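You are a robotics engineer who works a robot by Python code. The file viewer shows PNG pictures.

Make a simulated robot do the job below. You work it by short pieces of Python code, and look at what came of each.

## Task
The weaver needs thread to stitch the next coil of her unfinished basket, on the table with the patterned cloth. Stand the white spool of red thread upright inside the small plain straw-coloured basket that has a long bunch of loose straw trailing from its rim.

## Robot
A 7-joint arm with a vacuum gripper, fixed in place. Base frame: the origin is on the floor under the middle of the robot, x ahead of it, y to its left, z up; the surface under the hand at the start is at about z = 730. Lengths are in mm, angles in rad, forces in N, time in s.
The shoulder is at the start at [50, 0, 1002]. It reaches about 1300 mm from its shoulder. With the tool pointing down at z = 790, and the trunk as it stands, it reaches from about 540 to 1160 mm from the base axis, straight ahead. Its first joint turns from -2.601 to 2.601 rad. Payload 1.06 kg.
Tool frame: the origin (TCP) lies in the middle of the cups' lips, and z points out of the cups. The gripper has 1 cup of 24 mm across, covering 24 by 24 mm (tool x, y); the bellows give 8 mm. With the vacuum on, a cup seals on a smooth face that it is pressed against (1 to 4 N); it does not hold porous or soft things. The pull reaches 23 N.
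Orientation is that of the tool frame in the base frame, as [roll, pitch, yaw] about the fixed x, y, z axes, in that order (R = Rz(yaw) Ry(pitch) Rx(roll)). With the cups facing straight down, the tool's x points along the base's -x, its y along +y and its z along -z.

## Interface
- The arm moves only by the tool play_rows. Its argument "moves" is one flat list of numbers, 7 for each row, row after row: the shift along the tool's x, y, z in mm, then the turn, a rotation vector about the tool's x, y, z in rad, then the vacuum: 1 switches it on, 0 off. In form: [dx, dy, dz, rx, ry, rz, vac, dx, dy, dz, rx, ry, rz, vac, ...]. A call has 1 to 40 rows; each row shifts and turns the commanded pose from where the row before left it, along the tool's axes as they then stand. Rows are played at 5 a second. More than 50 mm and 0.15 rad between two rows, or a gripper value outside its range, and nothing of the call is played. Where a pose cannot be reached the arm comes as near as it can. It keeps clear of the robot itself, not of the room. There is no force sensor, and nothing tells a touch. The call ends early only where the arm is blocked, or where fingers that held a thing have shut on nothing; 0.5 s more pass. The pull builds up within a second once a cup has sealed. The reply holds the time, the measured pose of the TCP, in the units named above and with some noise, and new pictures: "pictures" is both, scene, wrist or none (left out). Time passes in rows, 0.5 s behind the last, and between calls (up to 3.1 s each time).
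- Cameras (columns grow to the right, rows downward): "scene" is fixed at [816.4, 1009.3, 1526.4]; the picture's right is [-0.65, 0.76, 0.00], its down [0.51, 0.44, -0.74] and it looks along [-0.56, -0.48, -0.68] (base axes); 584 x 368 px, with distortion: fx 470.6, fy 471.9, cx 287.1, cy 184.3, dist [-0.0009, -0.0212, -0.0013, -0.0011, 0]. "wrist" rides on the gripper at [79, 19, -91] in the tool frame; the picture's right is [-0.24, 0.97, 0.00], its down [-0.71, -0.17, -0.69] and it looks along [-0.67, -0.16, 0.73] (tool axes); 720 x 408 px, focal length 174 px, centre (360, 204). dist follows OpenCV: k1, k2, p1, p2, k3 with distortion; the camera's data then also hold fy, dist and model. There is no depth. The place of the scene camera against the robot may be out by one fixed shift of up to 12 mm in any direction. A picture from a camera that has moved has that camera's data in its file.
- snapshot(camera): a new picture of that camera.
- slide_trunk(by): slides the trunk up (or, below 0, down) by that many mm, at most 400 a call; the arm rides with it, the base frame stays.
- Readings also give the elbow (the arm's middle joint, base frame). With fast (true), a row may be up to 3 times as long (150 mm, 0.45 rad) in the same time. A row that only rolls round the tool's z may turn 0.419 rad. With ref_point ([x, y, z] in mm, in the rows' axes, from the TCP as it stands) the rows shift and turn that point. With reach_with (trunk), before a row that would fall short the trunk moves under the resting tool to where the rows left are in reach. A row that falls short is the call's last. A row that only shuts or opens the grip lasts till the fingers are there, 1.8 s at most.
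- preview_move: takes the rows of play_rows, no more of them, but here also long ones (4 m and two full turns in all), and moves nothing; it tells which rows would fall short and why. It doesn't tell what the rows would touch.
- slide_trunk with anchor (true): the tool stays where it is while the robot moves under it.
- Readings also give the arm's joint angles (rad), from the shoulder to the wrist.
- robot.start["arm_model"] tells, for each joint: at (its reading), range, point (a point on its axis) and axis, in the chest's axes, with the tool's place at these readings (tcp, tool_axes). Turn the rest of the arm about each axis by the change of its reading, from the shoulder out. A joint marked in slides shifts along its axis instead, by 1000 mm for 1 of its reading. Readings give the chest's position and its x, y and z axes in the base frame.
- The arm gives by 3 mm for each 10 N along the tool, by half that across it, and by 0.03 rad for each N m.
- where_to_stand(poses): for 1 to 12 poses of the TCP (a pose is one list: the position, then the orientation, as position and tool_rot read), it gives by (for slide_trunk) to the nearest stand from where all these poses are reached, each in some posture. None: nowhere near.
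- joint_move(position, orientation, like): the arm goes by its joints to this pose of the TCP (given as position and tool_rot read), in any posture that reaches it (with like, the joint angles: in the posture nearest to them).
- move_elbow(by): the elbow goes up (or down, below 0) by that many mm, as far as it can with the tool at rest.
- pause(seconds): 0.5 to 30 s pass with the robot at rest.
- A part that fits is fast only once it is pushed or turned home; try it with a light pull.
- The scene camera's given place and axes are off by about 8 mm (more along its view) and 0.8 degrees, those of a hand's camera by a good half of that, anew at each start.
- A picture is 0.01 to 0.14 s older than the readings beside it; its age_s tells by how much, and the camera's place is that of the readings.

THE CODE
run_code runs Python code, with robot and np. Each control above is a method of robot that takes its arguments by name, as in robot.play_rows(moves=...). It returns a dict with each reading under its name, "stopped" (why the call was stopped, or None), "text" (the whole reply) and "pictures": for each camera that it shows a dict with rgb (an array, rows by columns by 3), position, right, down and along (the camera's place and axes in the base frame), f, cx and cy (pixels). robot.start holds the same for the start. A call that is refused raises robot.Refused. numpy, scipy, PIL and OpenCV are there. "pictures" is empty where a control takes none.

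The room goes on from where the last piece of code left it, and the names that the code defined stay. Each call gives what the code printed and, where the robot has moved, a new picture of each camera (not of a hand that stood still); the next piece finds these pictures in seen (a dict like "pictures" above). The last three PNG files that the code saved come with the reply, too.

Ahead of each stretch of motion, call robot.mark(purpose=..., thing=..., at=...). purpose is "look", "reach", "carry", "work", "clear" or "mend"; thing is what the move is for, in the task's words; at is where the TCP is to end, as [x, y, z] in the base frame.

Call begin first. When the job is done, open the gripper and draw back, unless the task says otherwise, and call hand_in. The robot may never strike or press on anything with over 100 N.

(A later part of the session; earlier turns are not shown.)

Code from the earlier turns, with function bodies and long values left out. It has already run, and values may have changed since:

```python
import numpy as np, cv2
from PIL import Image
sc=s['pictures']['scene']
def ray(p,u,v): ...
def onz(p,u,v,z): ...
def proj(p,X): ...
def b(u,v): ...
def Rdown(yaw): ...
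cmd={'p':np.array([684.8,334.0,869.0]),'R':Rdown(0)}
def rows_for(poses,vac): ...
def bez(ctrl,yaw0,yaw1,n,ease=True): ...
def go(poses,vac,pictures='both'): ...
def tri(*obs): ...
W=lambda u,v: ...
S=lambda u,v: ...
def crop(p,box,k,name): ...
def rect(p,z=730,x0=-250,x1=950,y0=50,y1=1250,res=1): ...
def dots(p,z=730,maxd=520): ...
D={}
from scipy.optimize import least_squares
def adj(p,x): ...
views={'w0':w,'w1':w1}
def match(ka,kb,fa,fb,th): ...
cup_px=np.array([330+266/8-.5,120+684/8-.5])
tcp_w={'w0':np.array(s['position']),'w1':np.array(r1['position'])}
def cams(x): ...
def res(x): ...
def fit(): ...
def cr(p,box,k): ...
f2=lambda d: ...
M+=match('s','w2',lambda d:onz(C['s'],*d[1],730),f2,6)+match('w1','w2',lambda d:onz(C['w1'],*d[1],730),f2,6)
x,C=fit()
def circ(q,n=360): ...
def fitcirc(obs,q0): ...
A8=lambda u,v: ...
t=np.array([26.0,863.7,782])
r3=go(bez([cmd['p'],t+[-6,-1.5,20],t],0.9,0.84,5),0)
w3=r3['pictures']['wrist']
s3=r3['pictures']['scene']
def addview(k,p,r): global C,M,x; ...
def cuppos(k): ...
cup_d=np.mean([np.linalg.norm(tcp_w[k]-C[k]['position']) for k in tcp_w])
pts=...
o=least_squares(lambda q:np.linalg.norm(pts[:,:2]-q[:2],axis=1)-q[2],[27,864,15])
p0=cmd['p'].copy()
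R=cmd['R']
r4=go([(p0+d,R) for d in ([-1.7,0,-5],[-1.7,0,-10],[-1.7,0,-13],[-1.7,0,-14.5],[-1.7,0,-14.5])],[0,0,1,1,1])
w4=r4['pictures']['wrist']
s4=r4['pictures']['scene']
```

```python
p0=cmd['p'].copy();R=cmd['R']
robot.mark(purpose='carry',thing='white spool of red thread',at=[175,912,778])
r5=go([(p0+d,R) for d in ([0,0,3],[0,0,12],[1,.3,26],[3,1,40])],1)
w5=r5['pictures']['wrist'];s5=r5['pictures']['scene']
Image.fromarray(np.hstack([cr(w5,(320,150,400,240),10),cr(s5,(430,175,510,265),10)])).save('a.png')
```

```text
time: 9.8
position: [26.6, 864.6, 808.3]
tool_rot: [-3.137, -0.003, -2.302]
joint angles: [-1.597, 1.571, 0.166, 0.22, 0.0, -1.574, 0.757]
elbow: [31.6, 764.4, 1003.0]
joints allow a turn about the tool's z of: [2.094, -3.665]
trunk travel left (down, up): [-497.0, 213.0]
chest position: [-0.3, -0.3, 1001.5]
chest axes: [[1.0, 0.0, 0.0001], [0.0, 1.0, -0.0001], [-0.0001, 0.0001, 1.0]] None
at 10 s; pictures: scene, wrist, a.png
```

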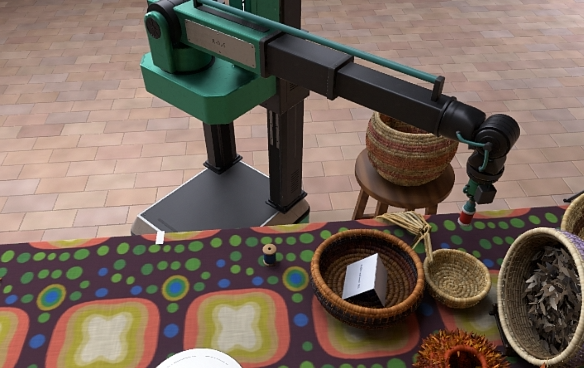

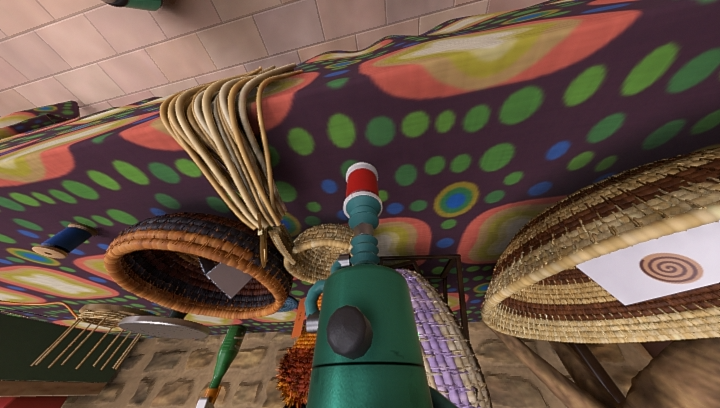

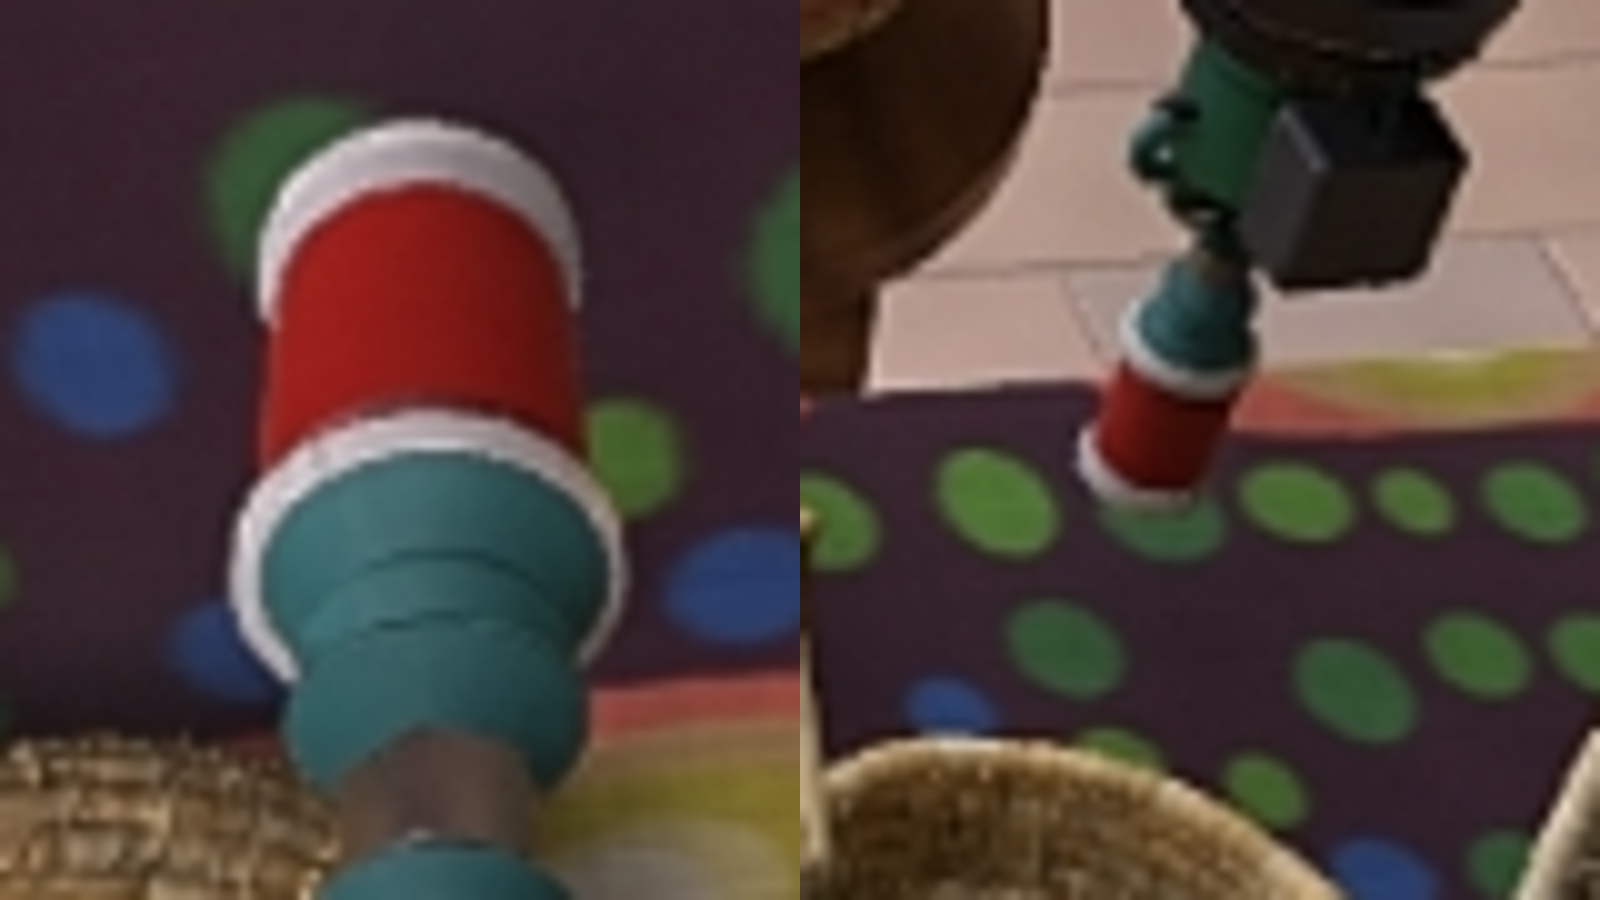

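```python
robot.mark(purpose='carry',thing='white spool of red thread',at=[175,912,778])
r6=go(bez([cmd['p'],[42,868,872],[175,905,880],[175,911.5,808]],0.84,0.64,11),1)
w6=r6['pictures']['wrist'];s6=r6['pictures']['scene']
Image.fromarray(np.hstack([cr(w6,(280,100,440,260),6),cr(s6,(400,200,520,320),8)])).save('a.png')
```

```text
time: 12.5
position: [174.3, 911.8, 808.9]
tool_rot: [-3.14, 0.001, -2.5]
joint angles: [-1.435, 1.571, 0.194, 0.246, -0.002, -1.571, 0.792]
elbow: [160.6, 812.5, 1002.5]
joints allow a turn about the tool's z of: [2.094, -3.665]
trunk travel left (down, up): [-497.0, 213.0]
chest position: [-0.3, -0.3, 1001.5]
chest axes: [[1.0, 0.0, 0.0001], [0.0, 1.0, 0.0], [-0.0001, 0.0, 1.0]] None
at 12 s; pictures: scene, wrist, a.png
```

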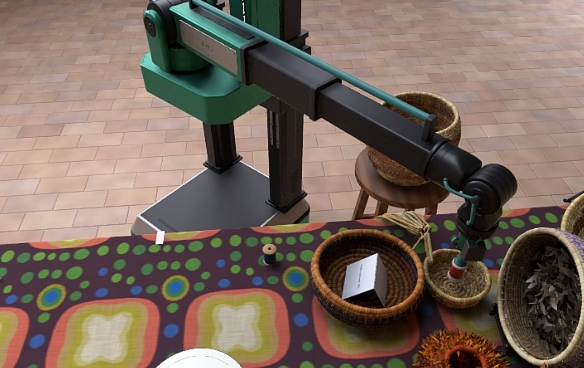

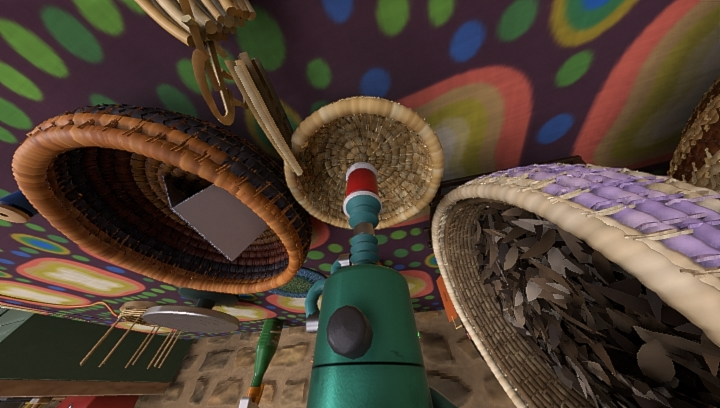

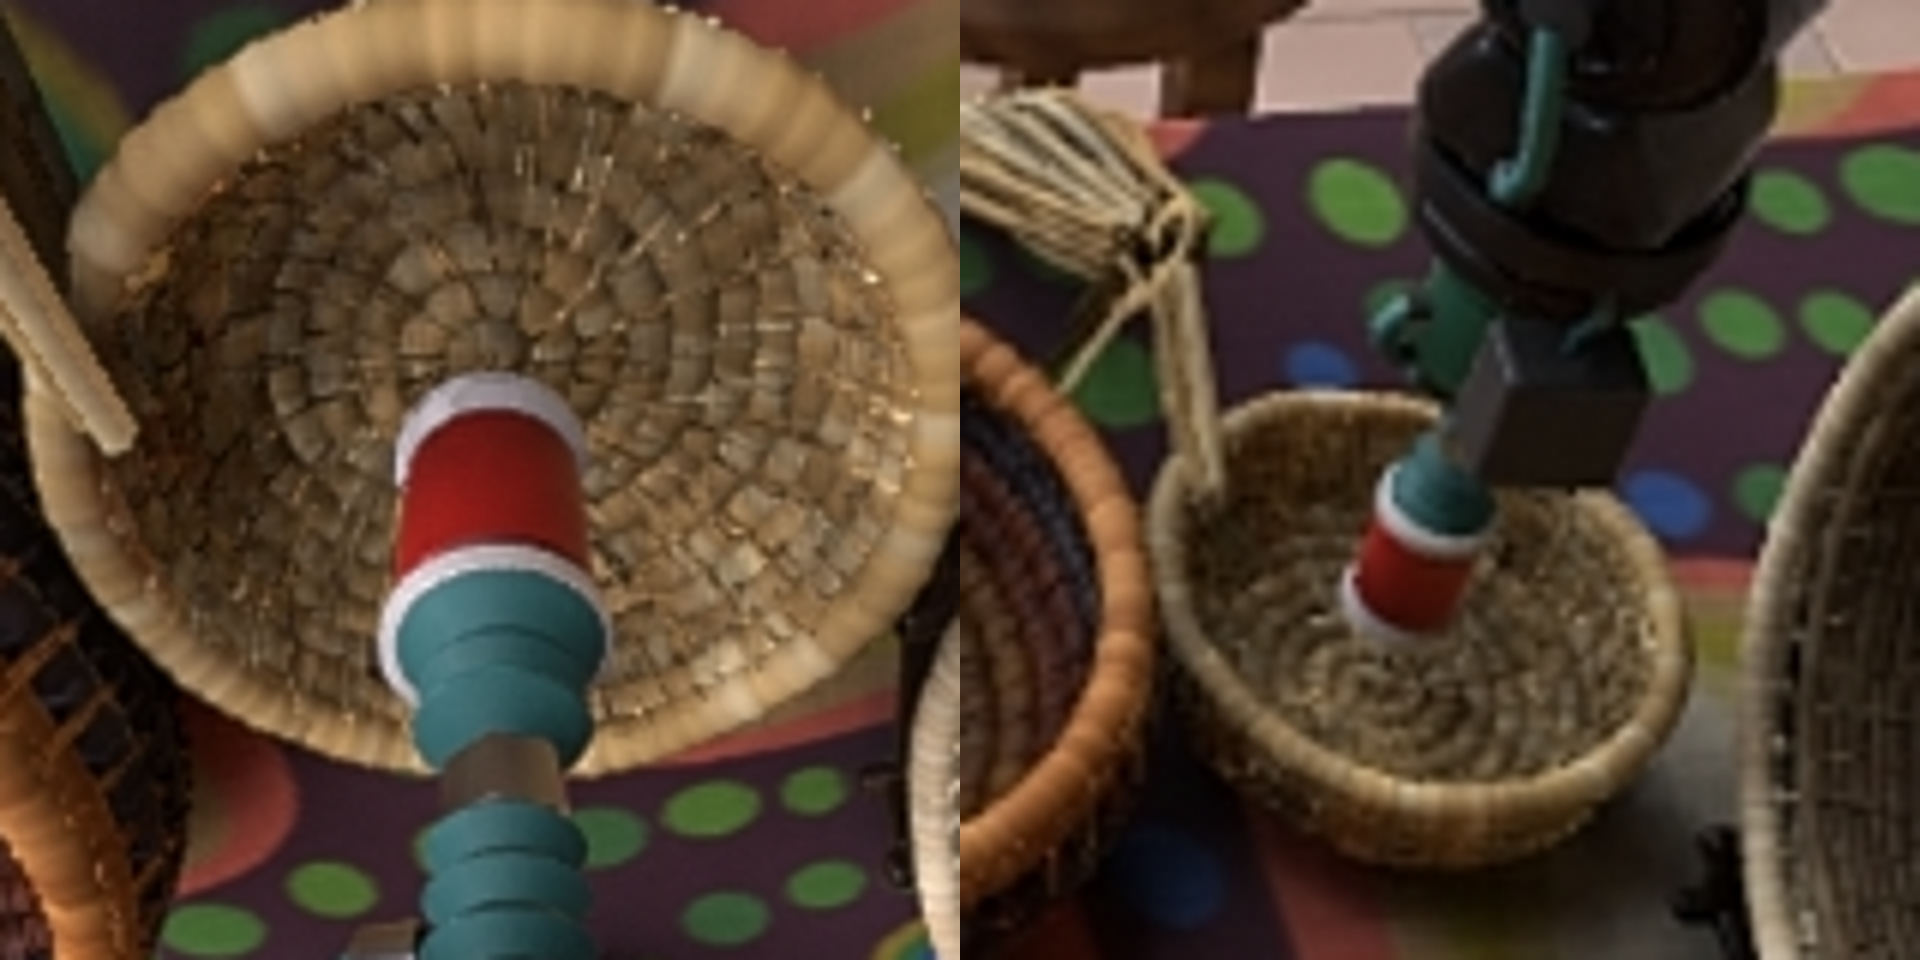

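```python
c6=adj(w6,x[6:12])
a=(280+492/6-.5,100+345/6-.5)
for sp in [(415+430/12-.5,235+605/12-.5),(415+440/12-.5,235+612/12-.5),(400+(1380-960)/8-.5,200+692/8-.5)]:
    print(*tri((c6,*a),(C['s'],*sp)))
o,d=ray(c6,*cup_px);print('cup',o+d*cup_d)
ims=[]
for z in (734,738):
    ims.append(np.hstack([rect(c,z,115,235,852,972,.25) for c in (c6,C['s'],C['w1'])]))
Image.fromarray(np.vstack(ims)).save('floor.png')
```

```text
[175.3 910.6 734.5] [0.2, 0.2]
[175.4 911.6 733.9] [0.7, 0.7]
[175.4 912.5 733.5] [1.6, 1.6]
cup [173.8 910.1 808.2]
at 12 s; pictures: floor.png
```

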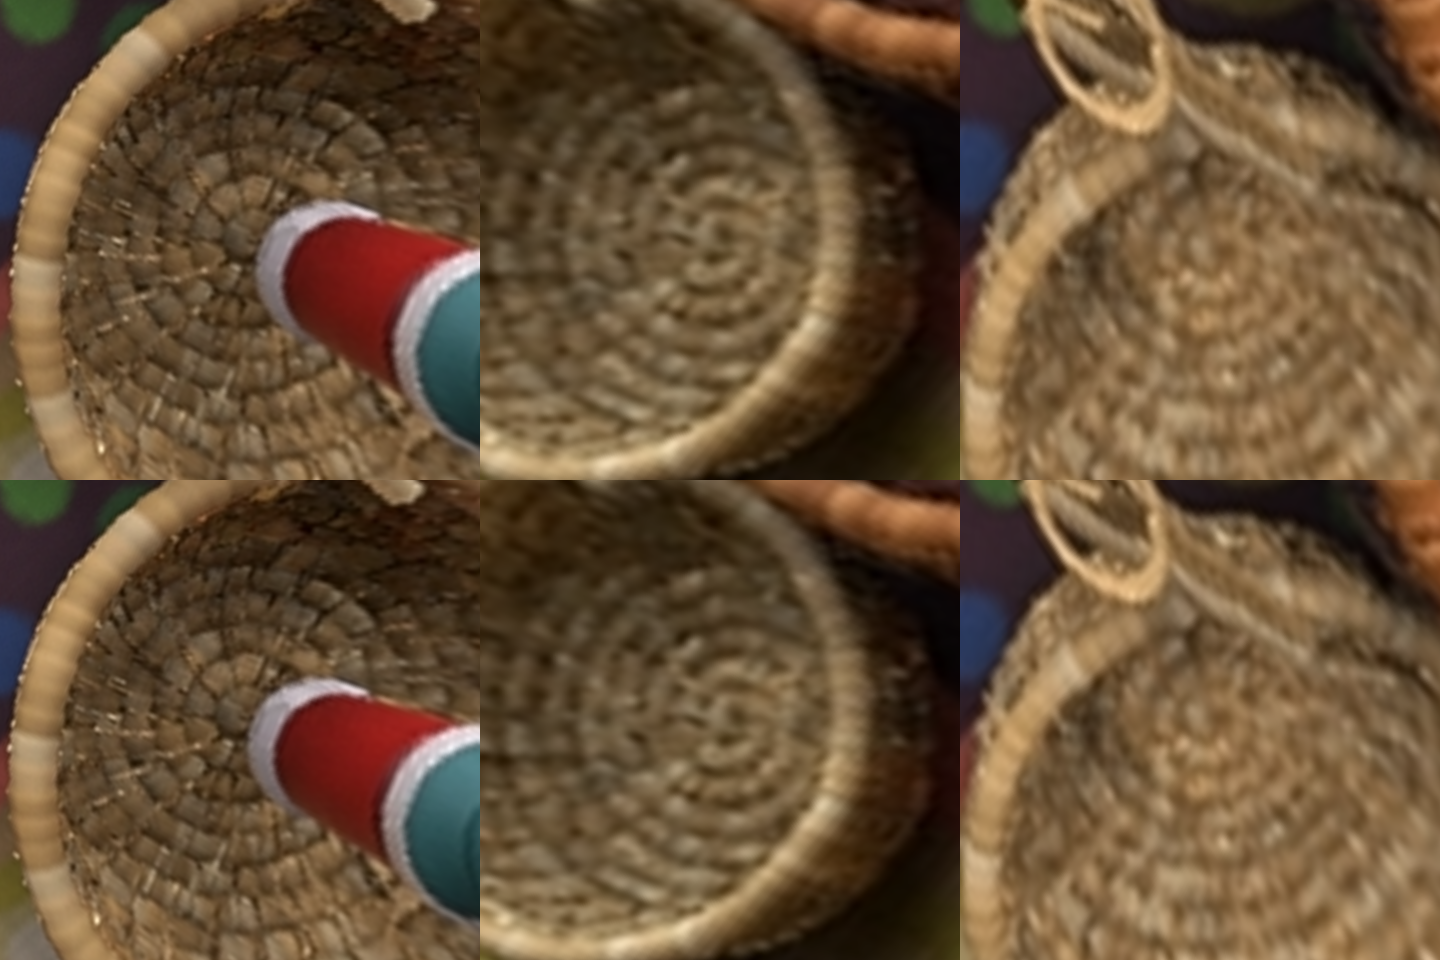

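```python
p0=cmd['p'].copy();R=cmd['R']
robot.mark(purpose='carry',thing='white spool of red thread',at=[175,912,775])
r7=go([(p0+d,R) for d in ([.5,0,-9],[1,0,-19],[1,0,-26],[1,0,-30.5],[1,0,-33.3])],1)
w7=r7['pictures']['wrist'];s7=r7['pictures']['scene']
Image.fromarray(np.hstack([cr(w6,(335,150,395,240),10),cr(w7,(335,150,395,240),10),cr(s7,(420,230,495,320),10)])).save('a.png')
```

```text
time: 13.7
position: [176.0, 911.7, 780.8]
tool_rot: [3.14, 0.004, -2.5]
joint angles: [-1.433, 1.538, 0.195, 0.246, -0.002, -1.536, 0.791]
elbow: [164.1, 812.2, 977.2]
joints allow a turn about the tool's z of: [2.094, -3.665]
trunk travel left (down, up): [-497.0, 213.0]
chest position: [0.3, 0.3, 1002.4]
chest axes: [[1.0, 0.0, 0.0002], [0.0, 1.0, 0.0007], [-0.0002, -0.0007, 1.0]] None
at 14 s; pictures: scene, wrist, a.png
```

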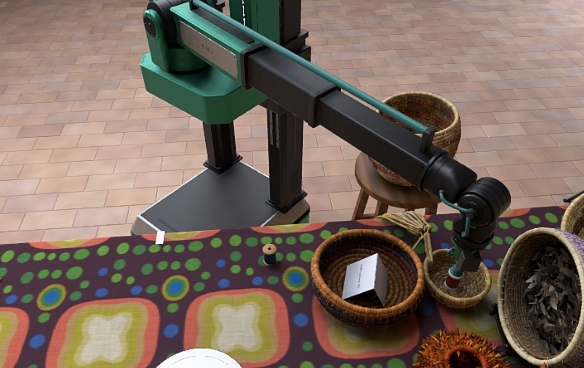

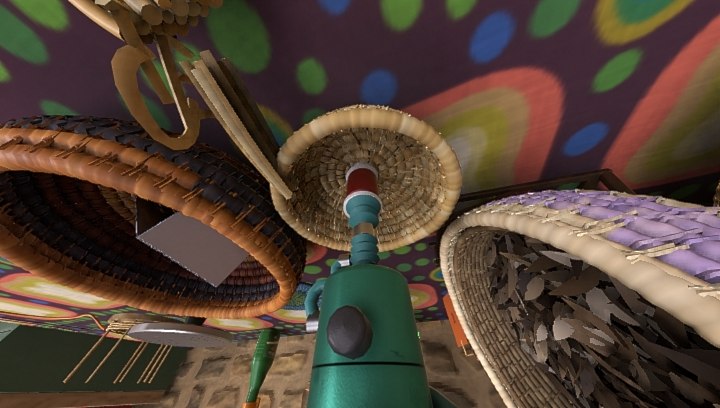

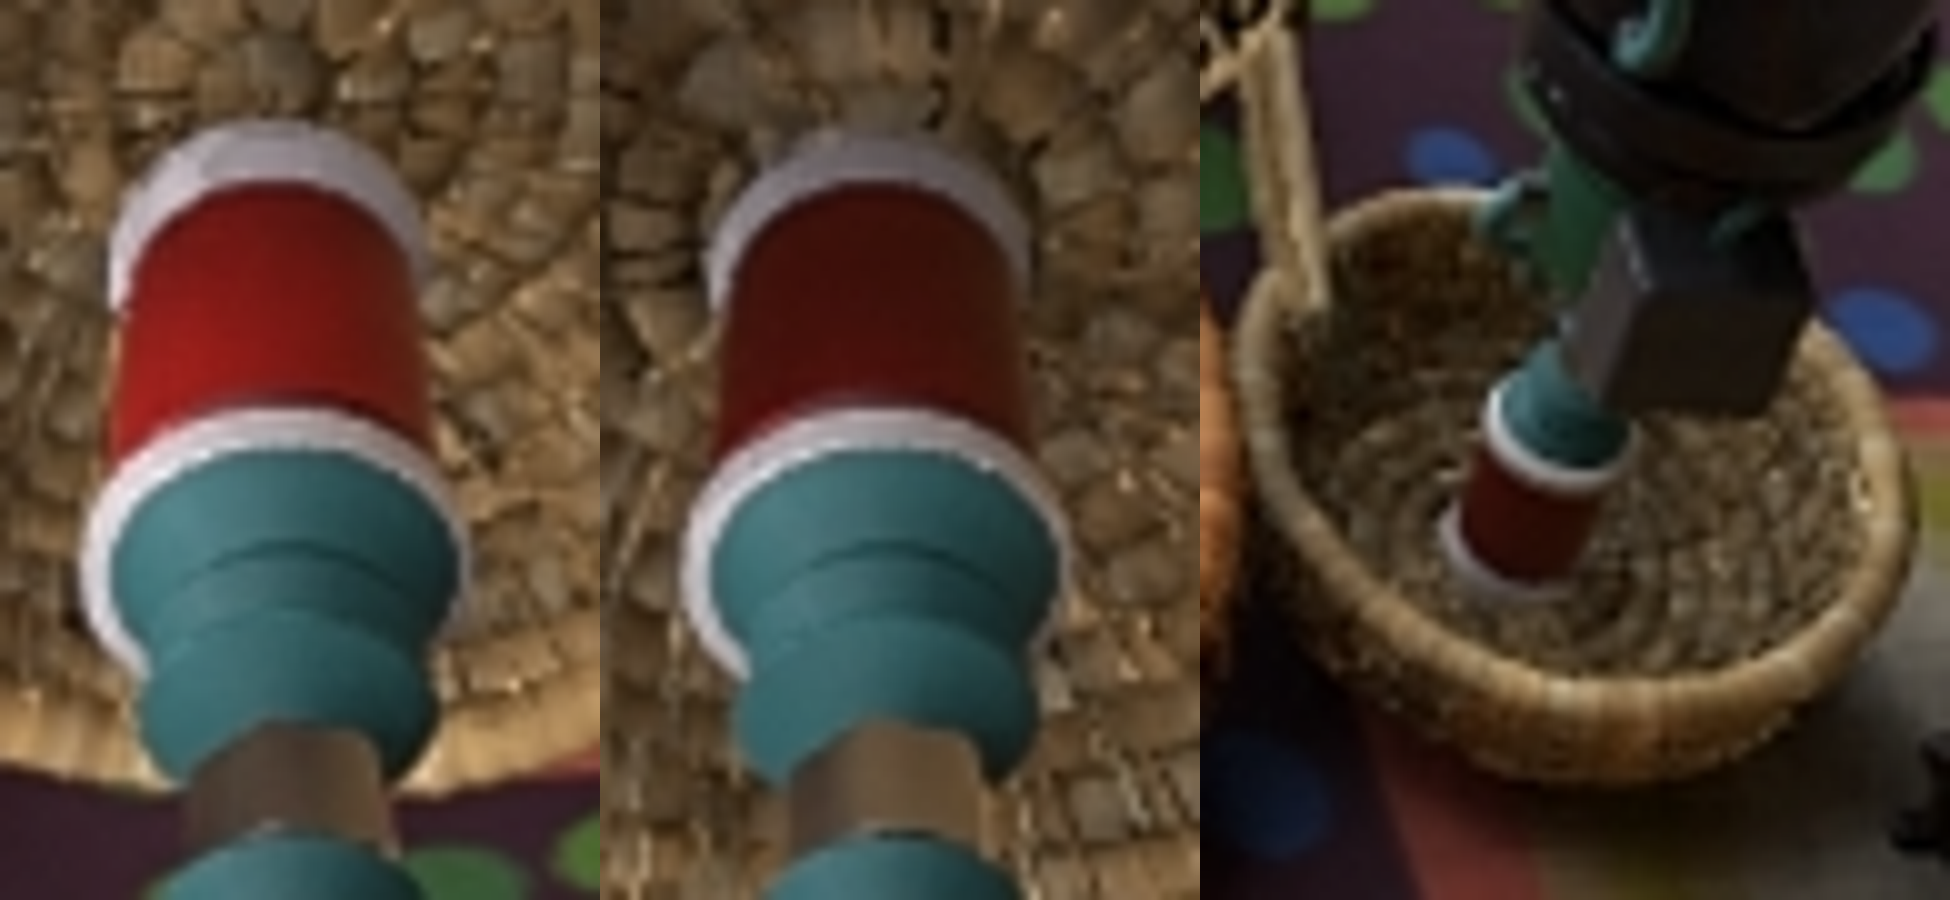

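```python
p0=cmd['p'].copy();R=cmd['R']
robot.mark(purpose='clear',thing='white spool of red thread',at=[165,850,915])
r8=go([(p0+[0,0,d],R) for d in (4,4,4,4,7,14,28)],[1,0,0,0,0,0,0])
w8=r8['pictures']['wrist'];s8=r8['pictures']['scene']
Image.fromarray(np.hstack([cr(w8,(315,130,415,230),9),cr(s8,(420,230,495,320),10)])).save('a.png')
```

```text
time: 15.9
position: [177.3, 912.1, 802.3]
tool_rot: [3.14, 0.004, -2.5]
joint angles: [-1.433, 1.564, 0.195, 0.246, -0.002, -1.56, 0.791]
elbow: [161.2, 811.3, 997.8]
joints allow a turn about the tool's z of: [2.094, -3.665]
trunk travel left (down, up): [-497.0, 213.0]
chest position: [0.3, -0.2, 1002.0]
chest axes: [[1.0, 0.0, 0.0001], [0.0, 1.0, -0.0002], [-0.0001, 0.0002, 1.0]] None
at 16 s; pictures: scene, wrist, a.png
```

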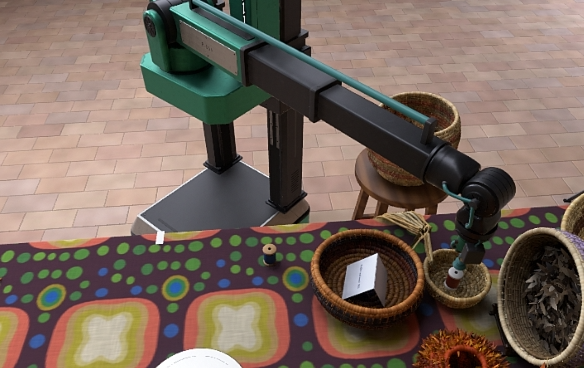

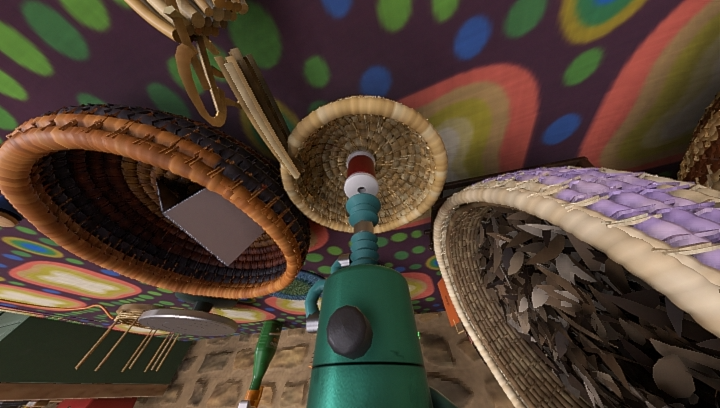

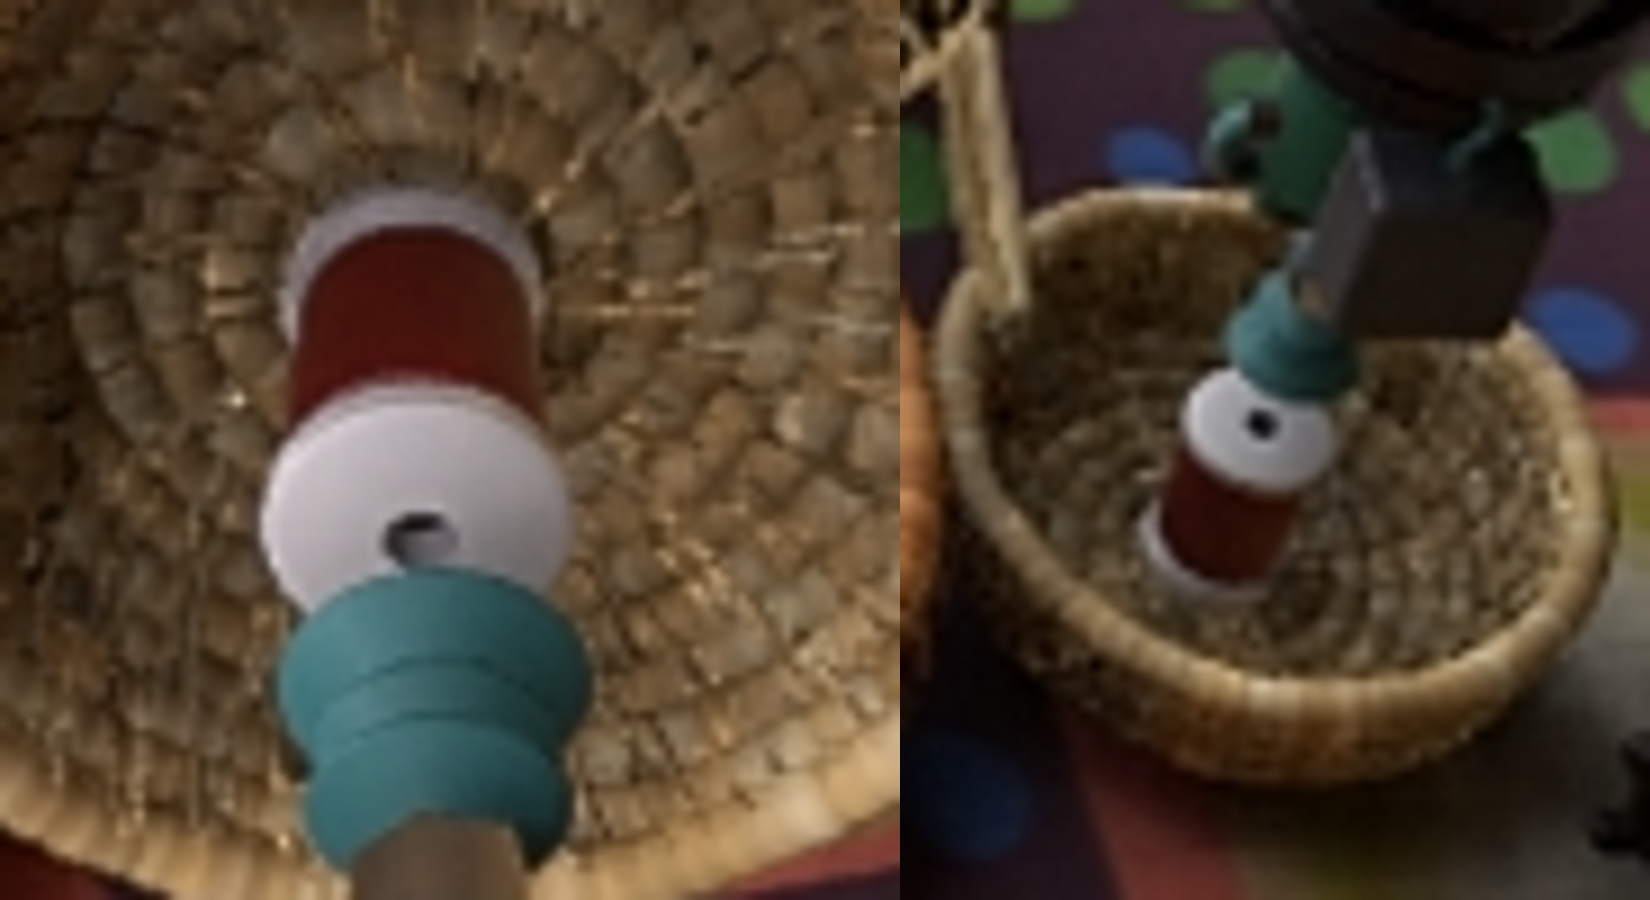

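```python
p0=cmd['p'].copy()
robot.mark(purpose='clear',thing='white spool of red thread',at=[165,850,915])
r9=go(bez([p0,p0+[0,0,80],[165,850,915]],.64,.64,6),0)
w9=r9['pictures']['wrist'];s9=r9['pictures']['scene']
Image.fromarray(np.vstack([cr(sc,(240,180,584,368),4),cr(s9,(240,180,584,368),4)])).save('a.png')
Image.fromarray(cr(w9,(330,110,480,230),7)).save('b.png')
```

```text
time: 17.5
position: [164.8, 849.7, 915.4]
tool_rot: [3.14, 0.004, -2.5]
joint angles: [-1.436, 1.695, 0.168, 0.216, -0.002, -1.691, 0.794]
elbow: [150.6, 749.1, 1098.5]
joints allow a turn about the tool's z of: [2.094, -3.665]
trunk travel left (down, up): [-497.0, 213.0]
chest position: [0.3, -0.2, 1002.0]
chest axes: [[1.0, 0.0, 0.0001], [0.0, 1.0, -0.0002], [-0.0001, 0.0002, 1.0]] None
at 18 s; pictures: scene, wrist, a.png, b.png
```

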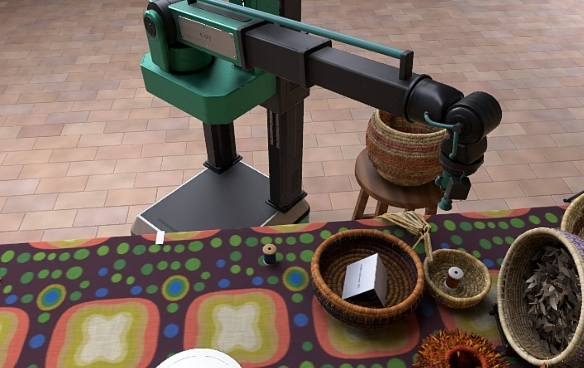

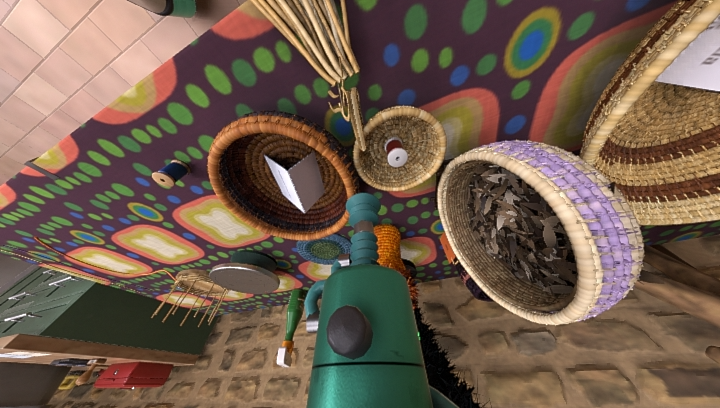

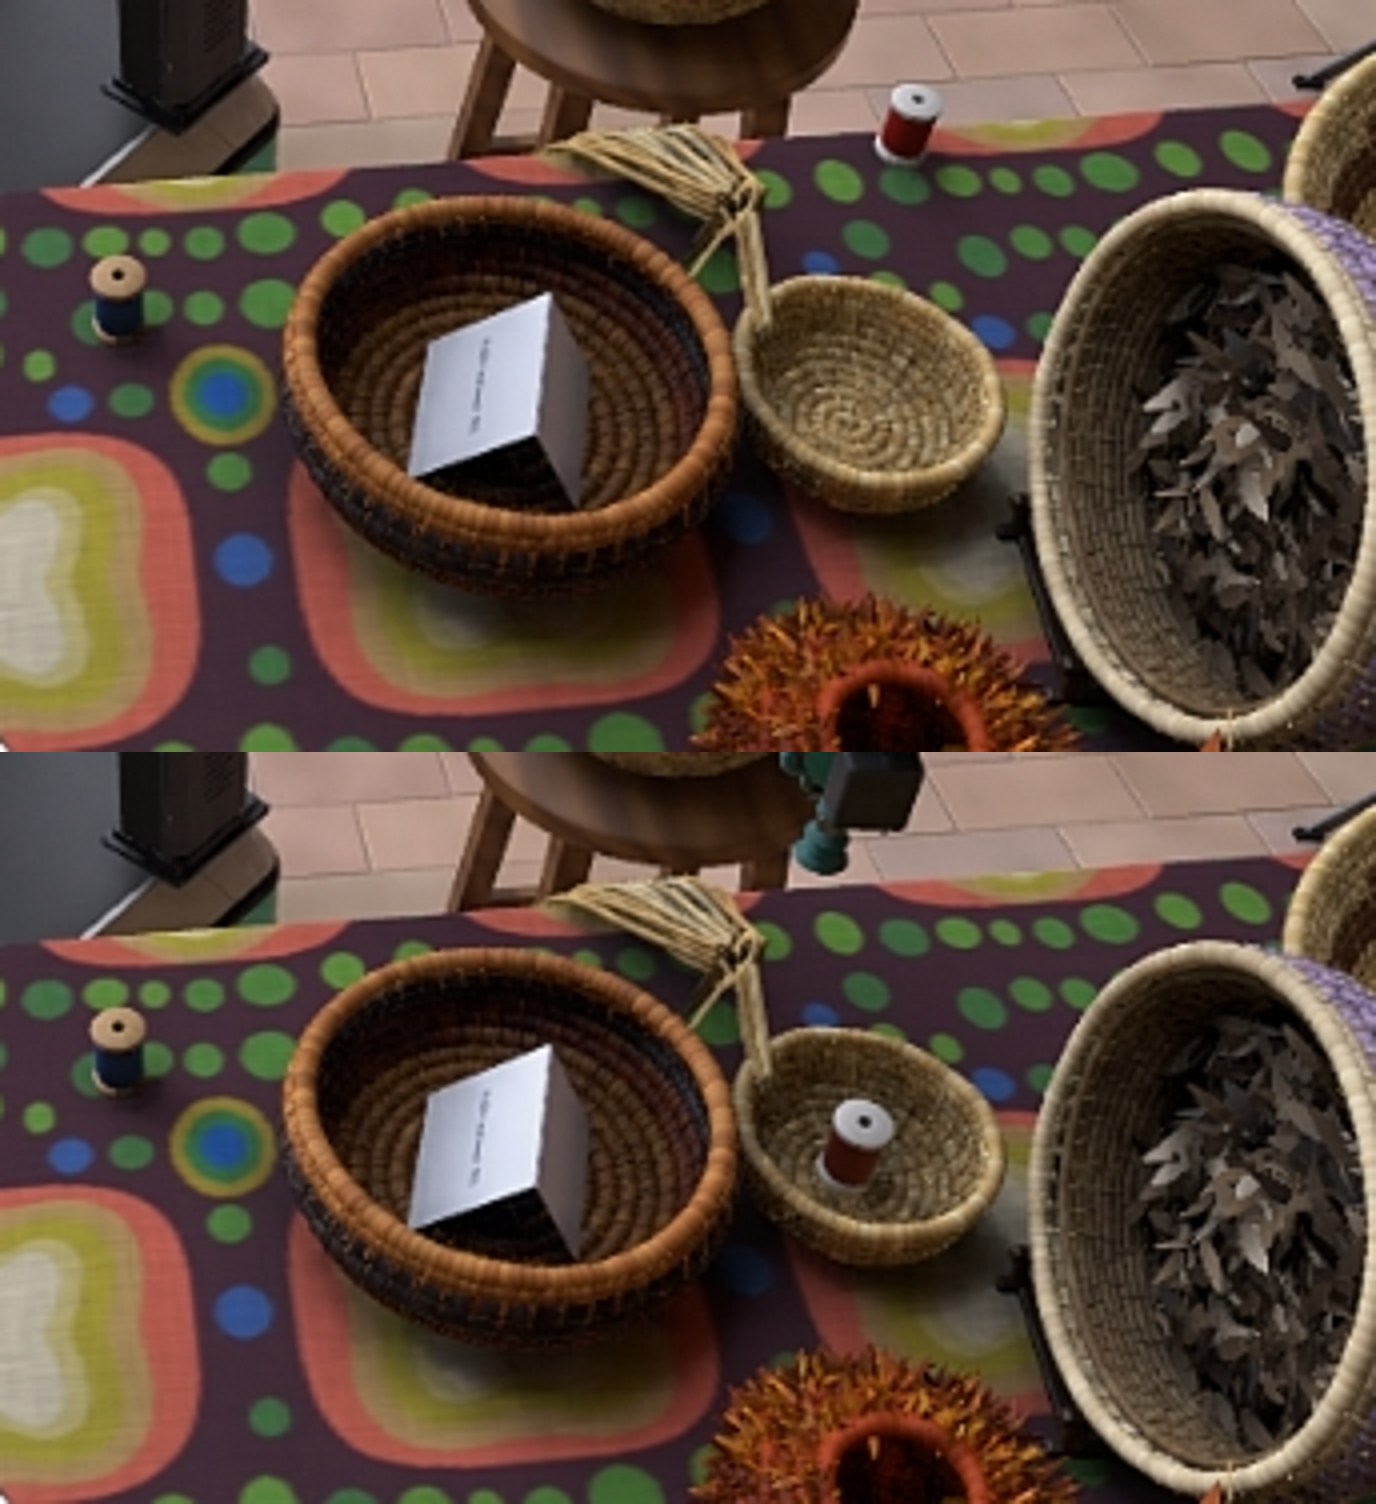

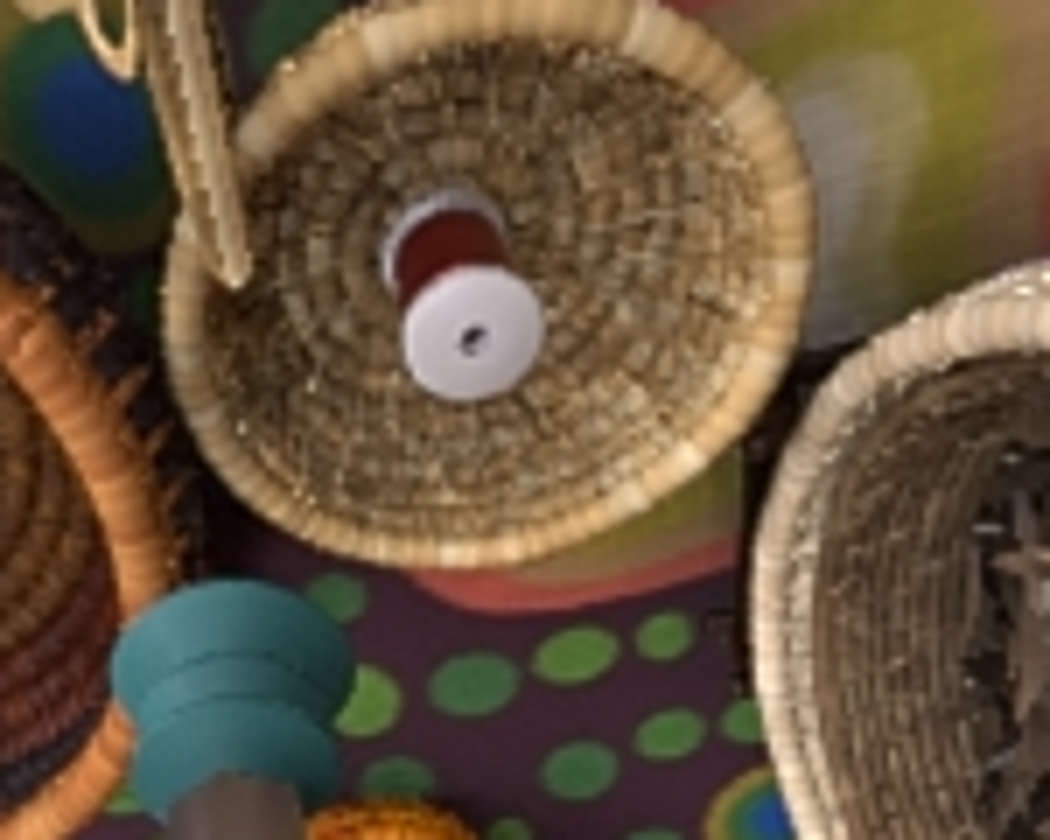

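Request:
hand_in()

```text
Handed in.
```

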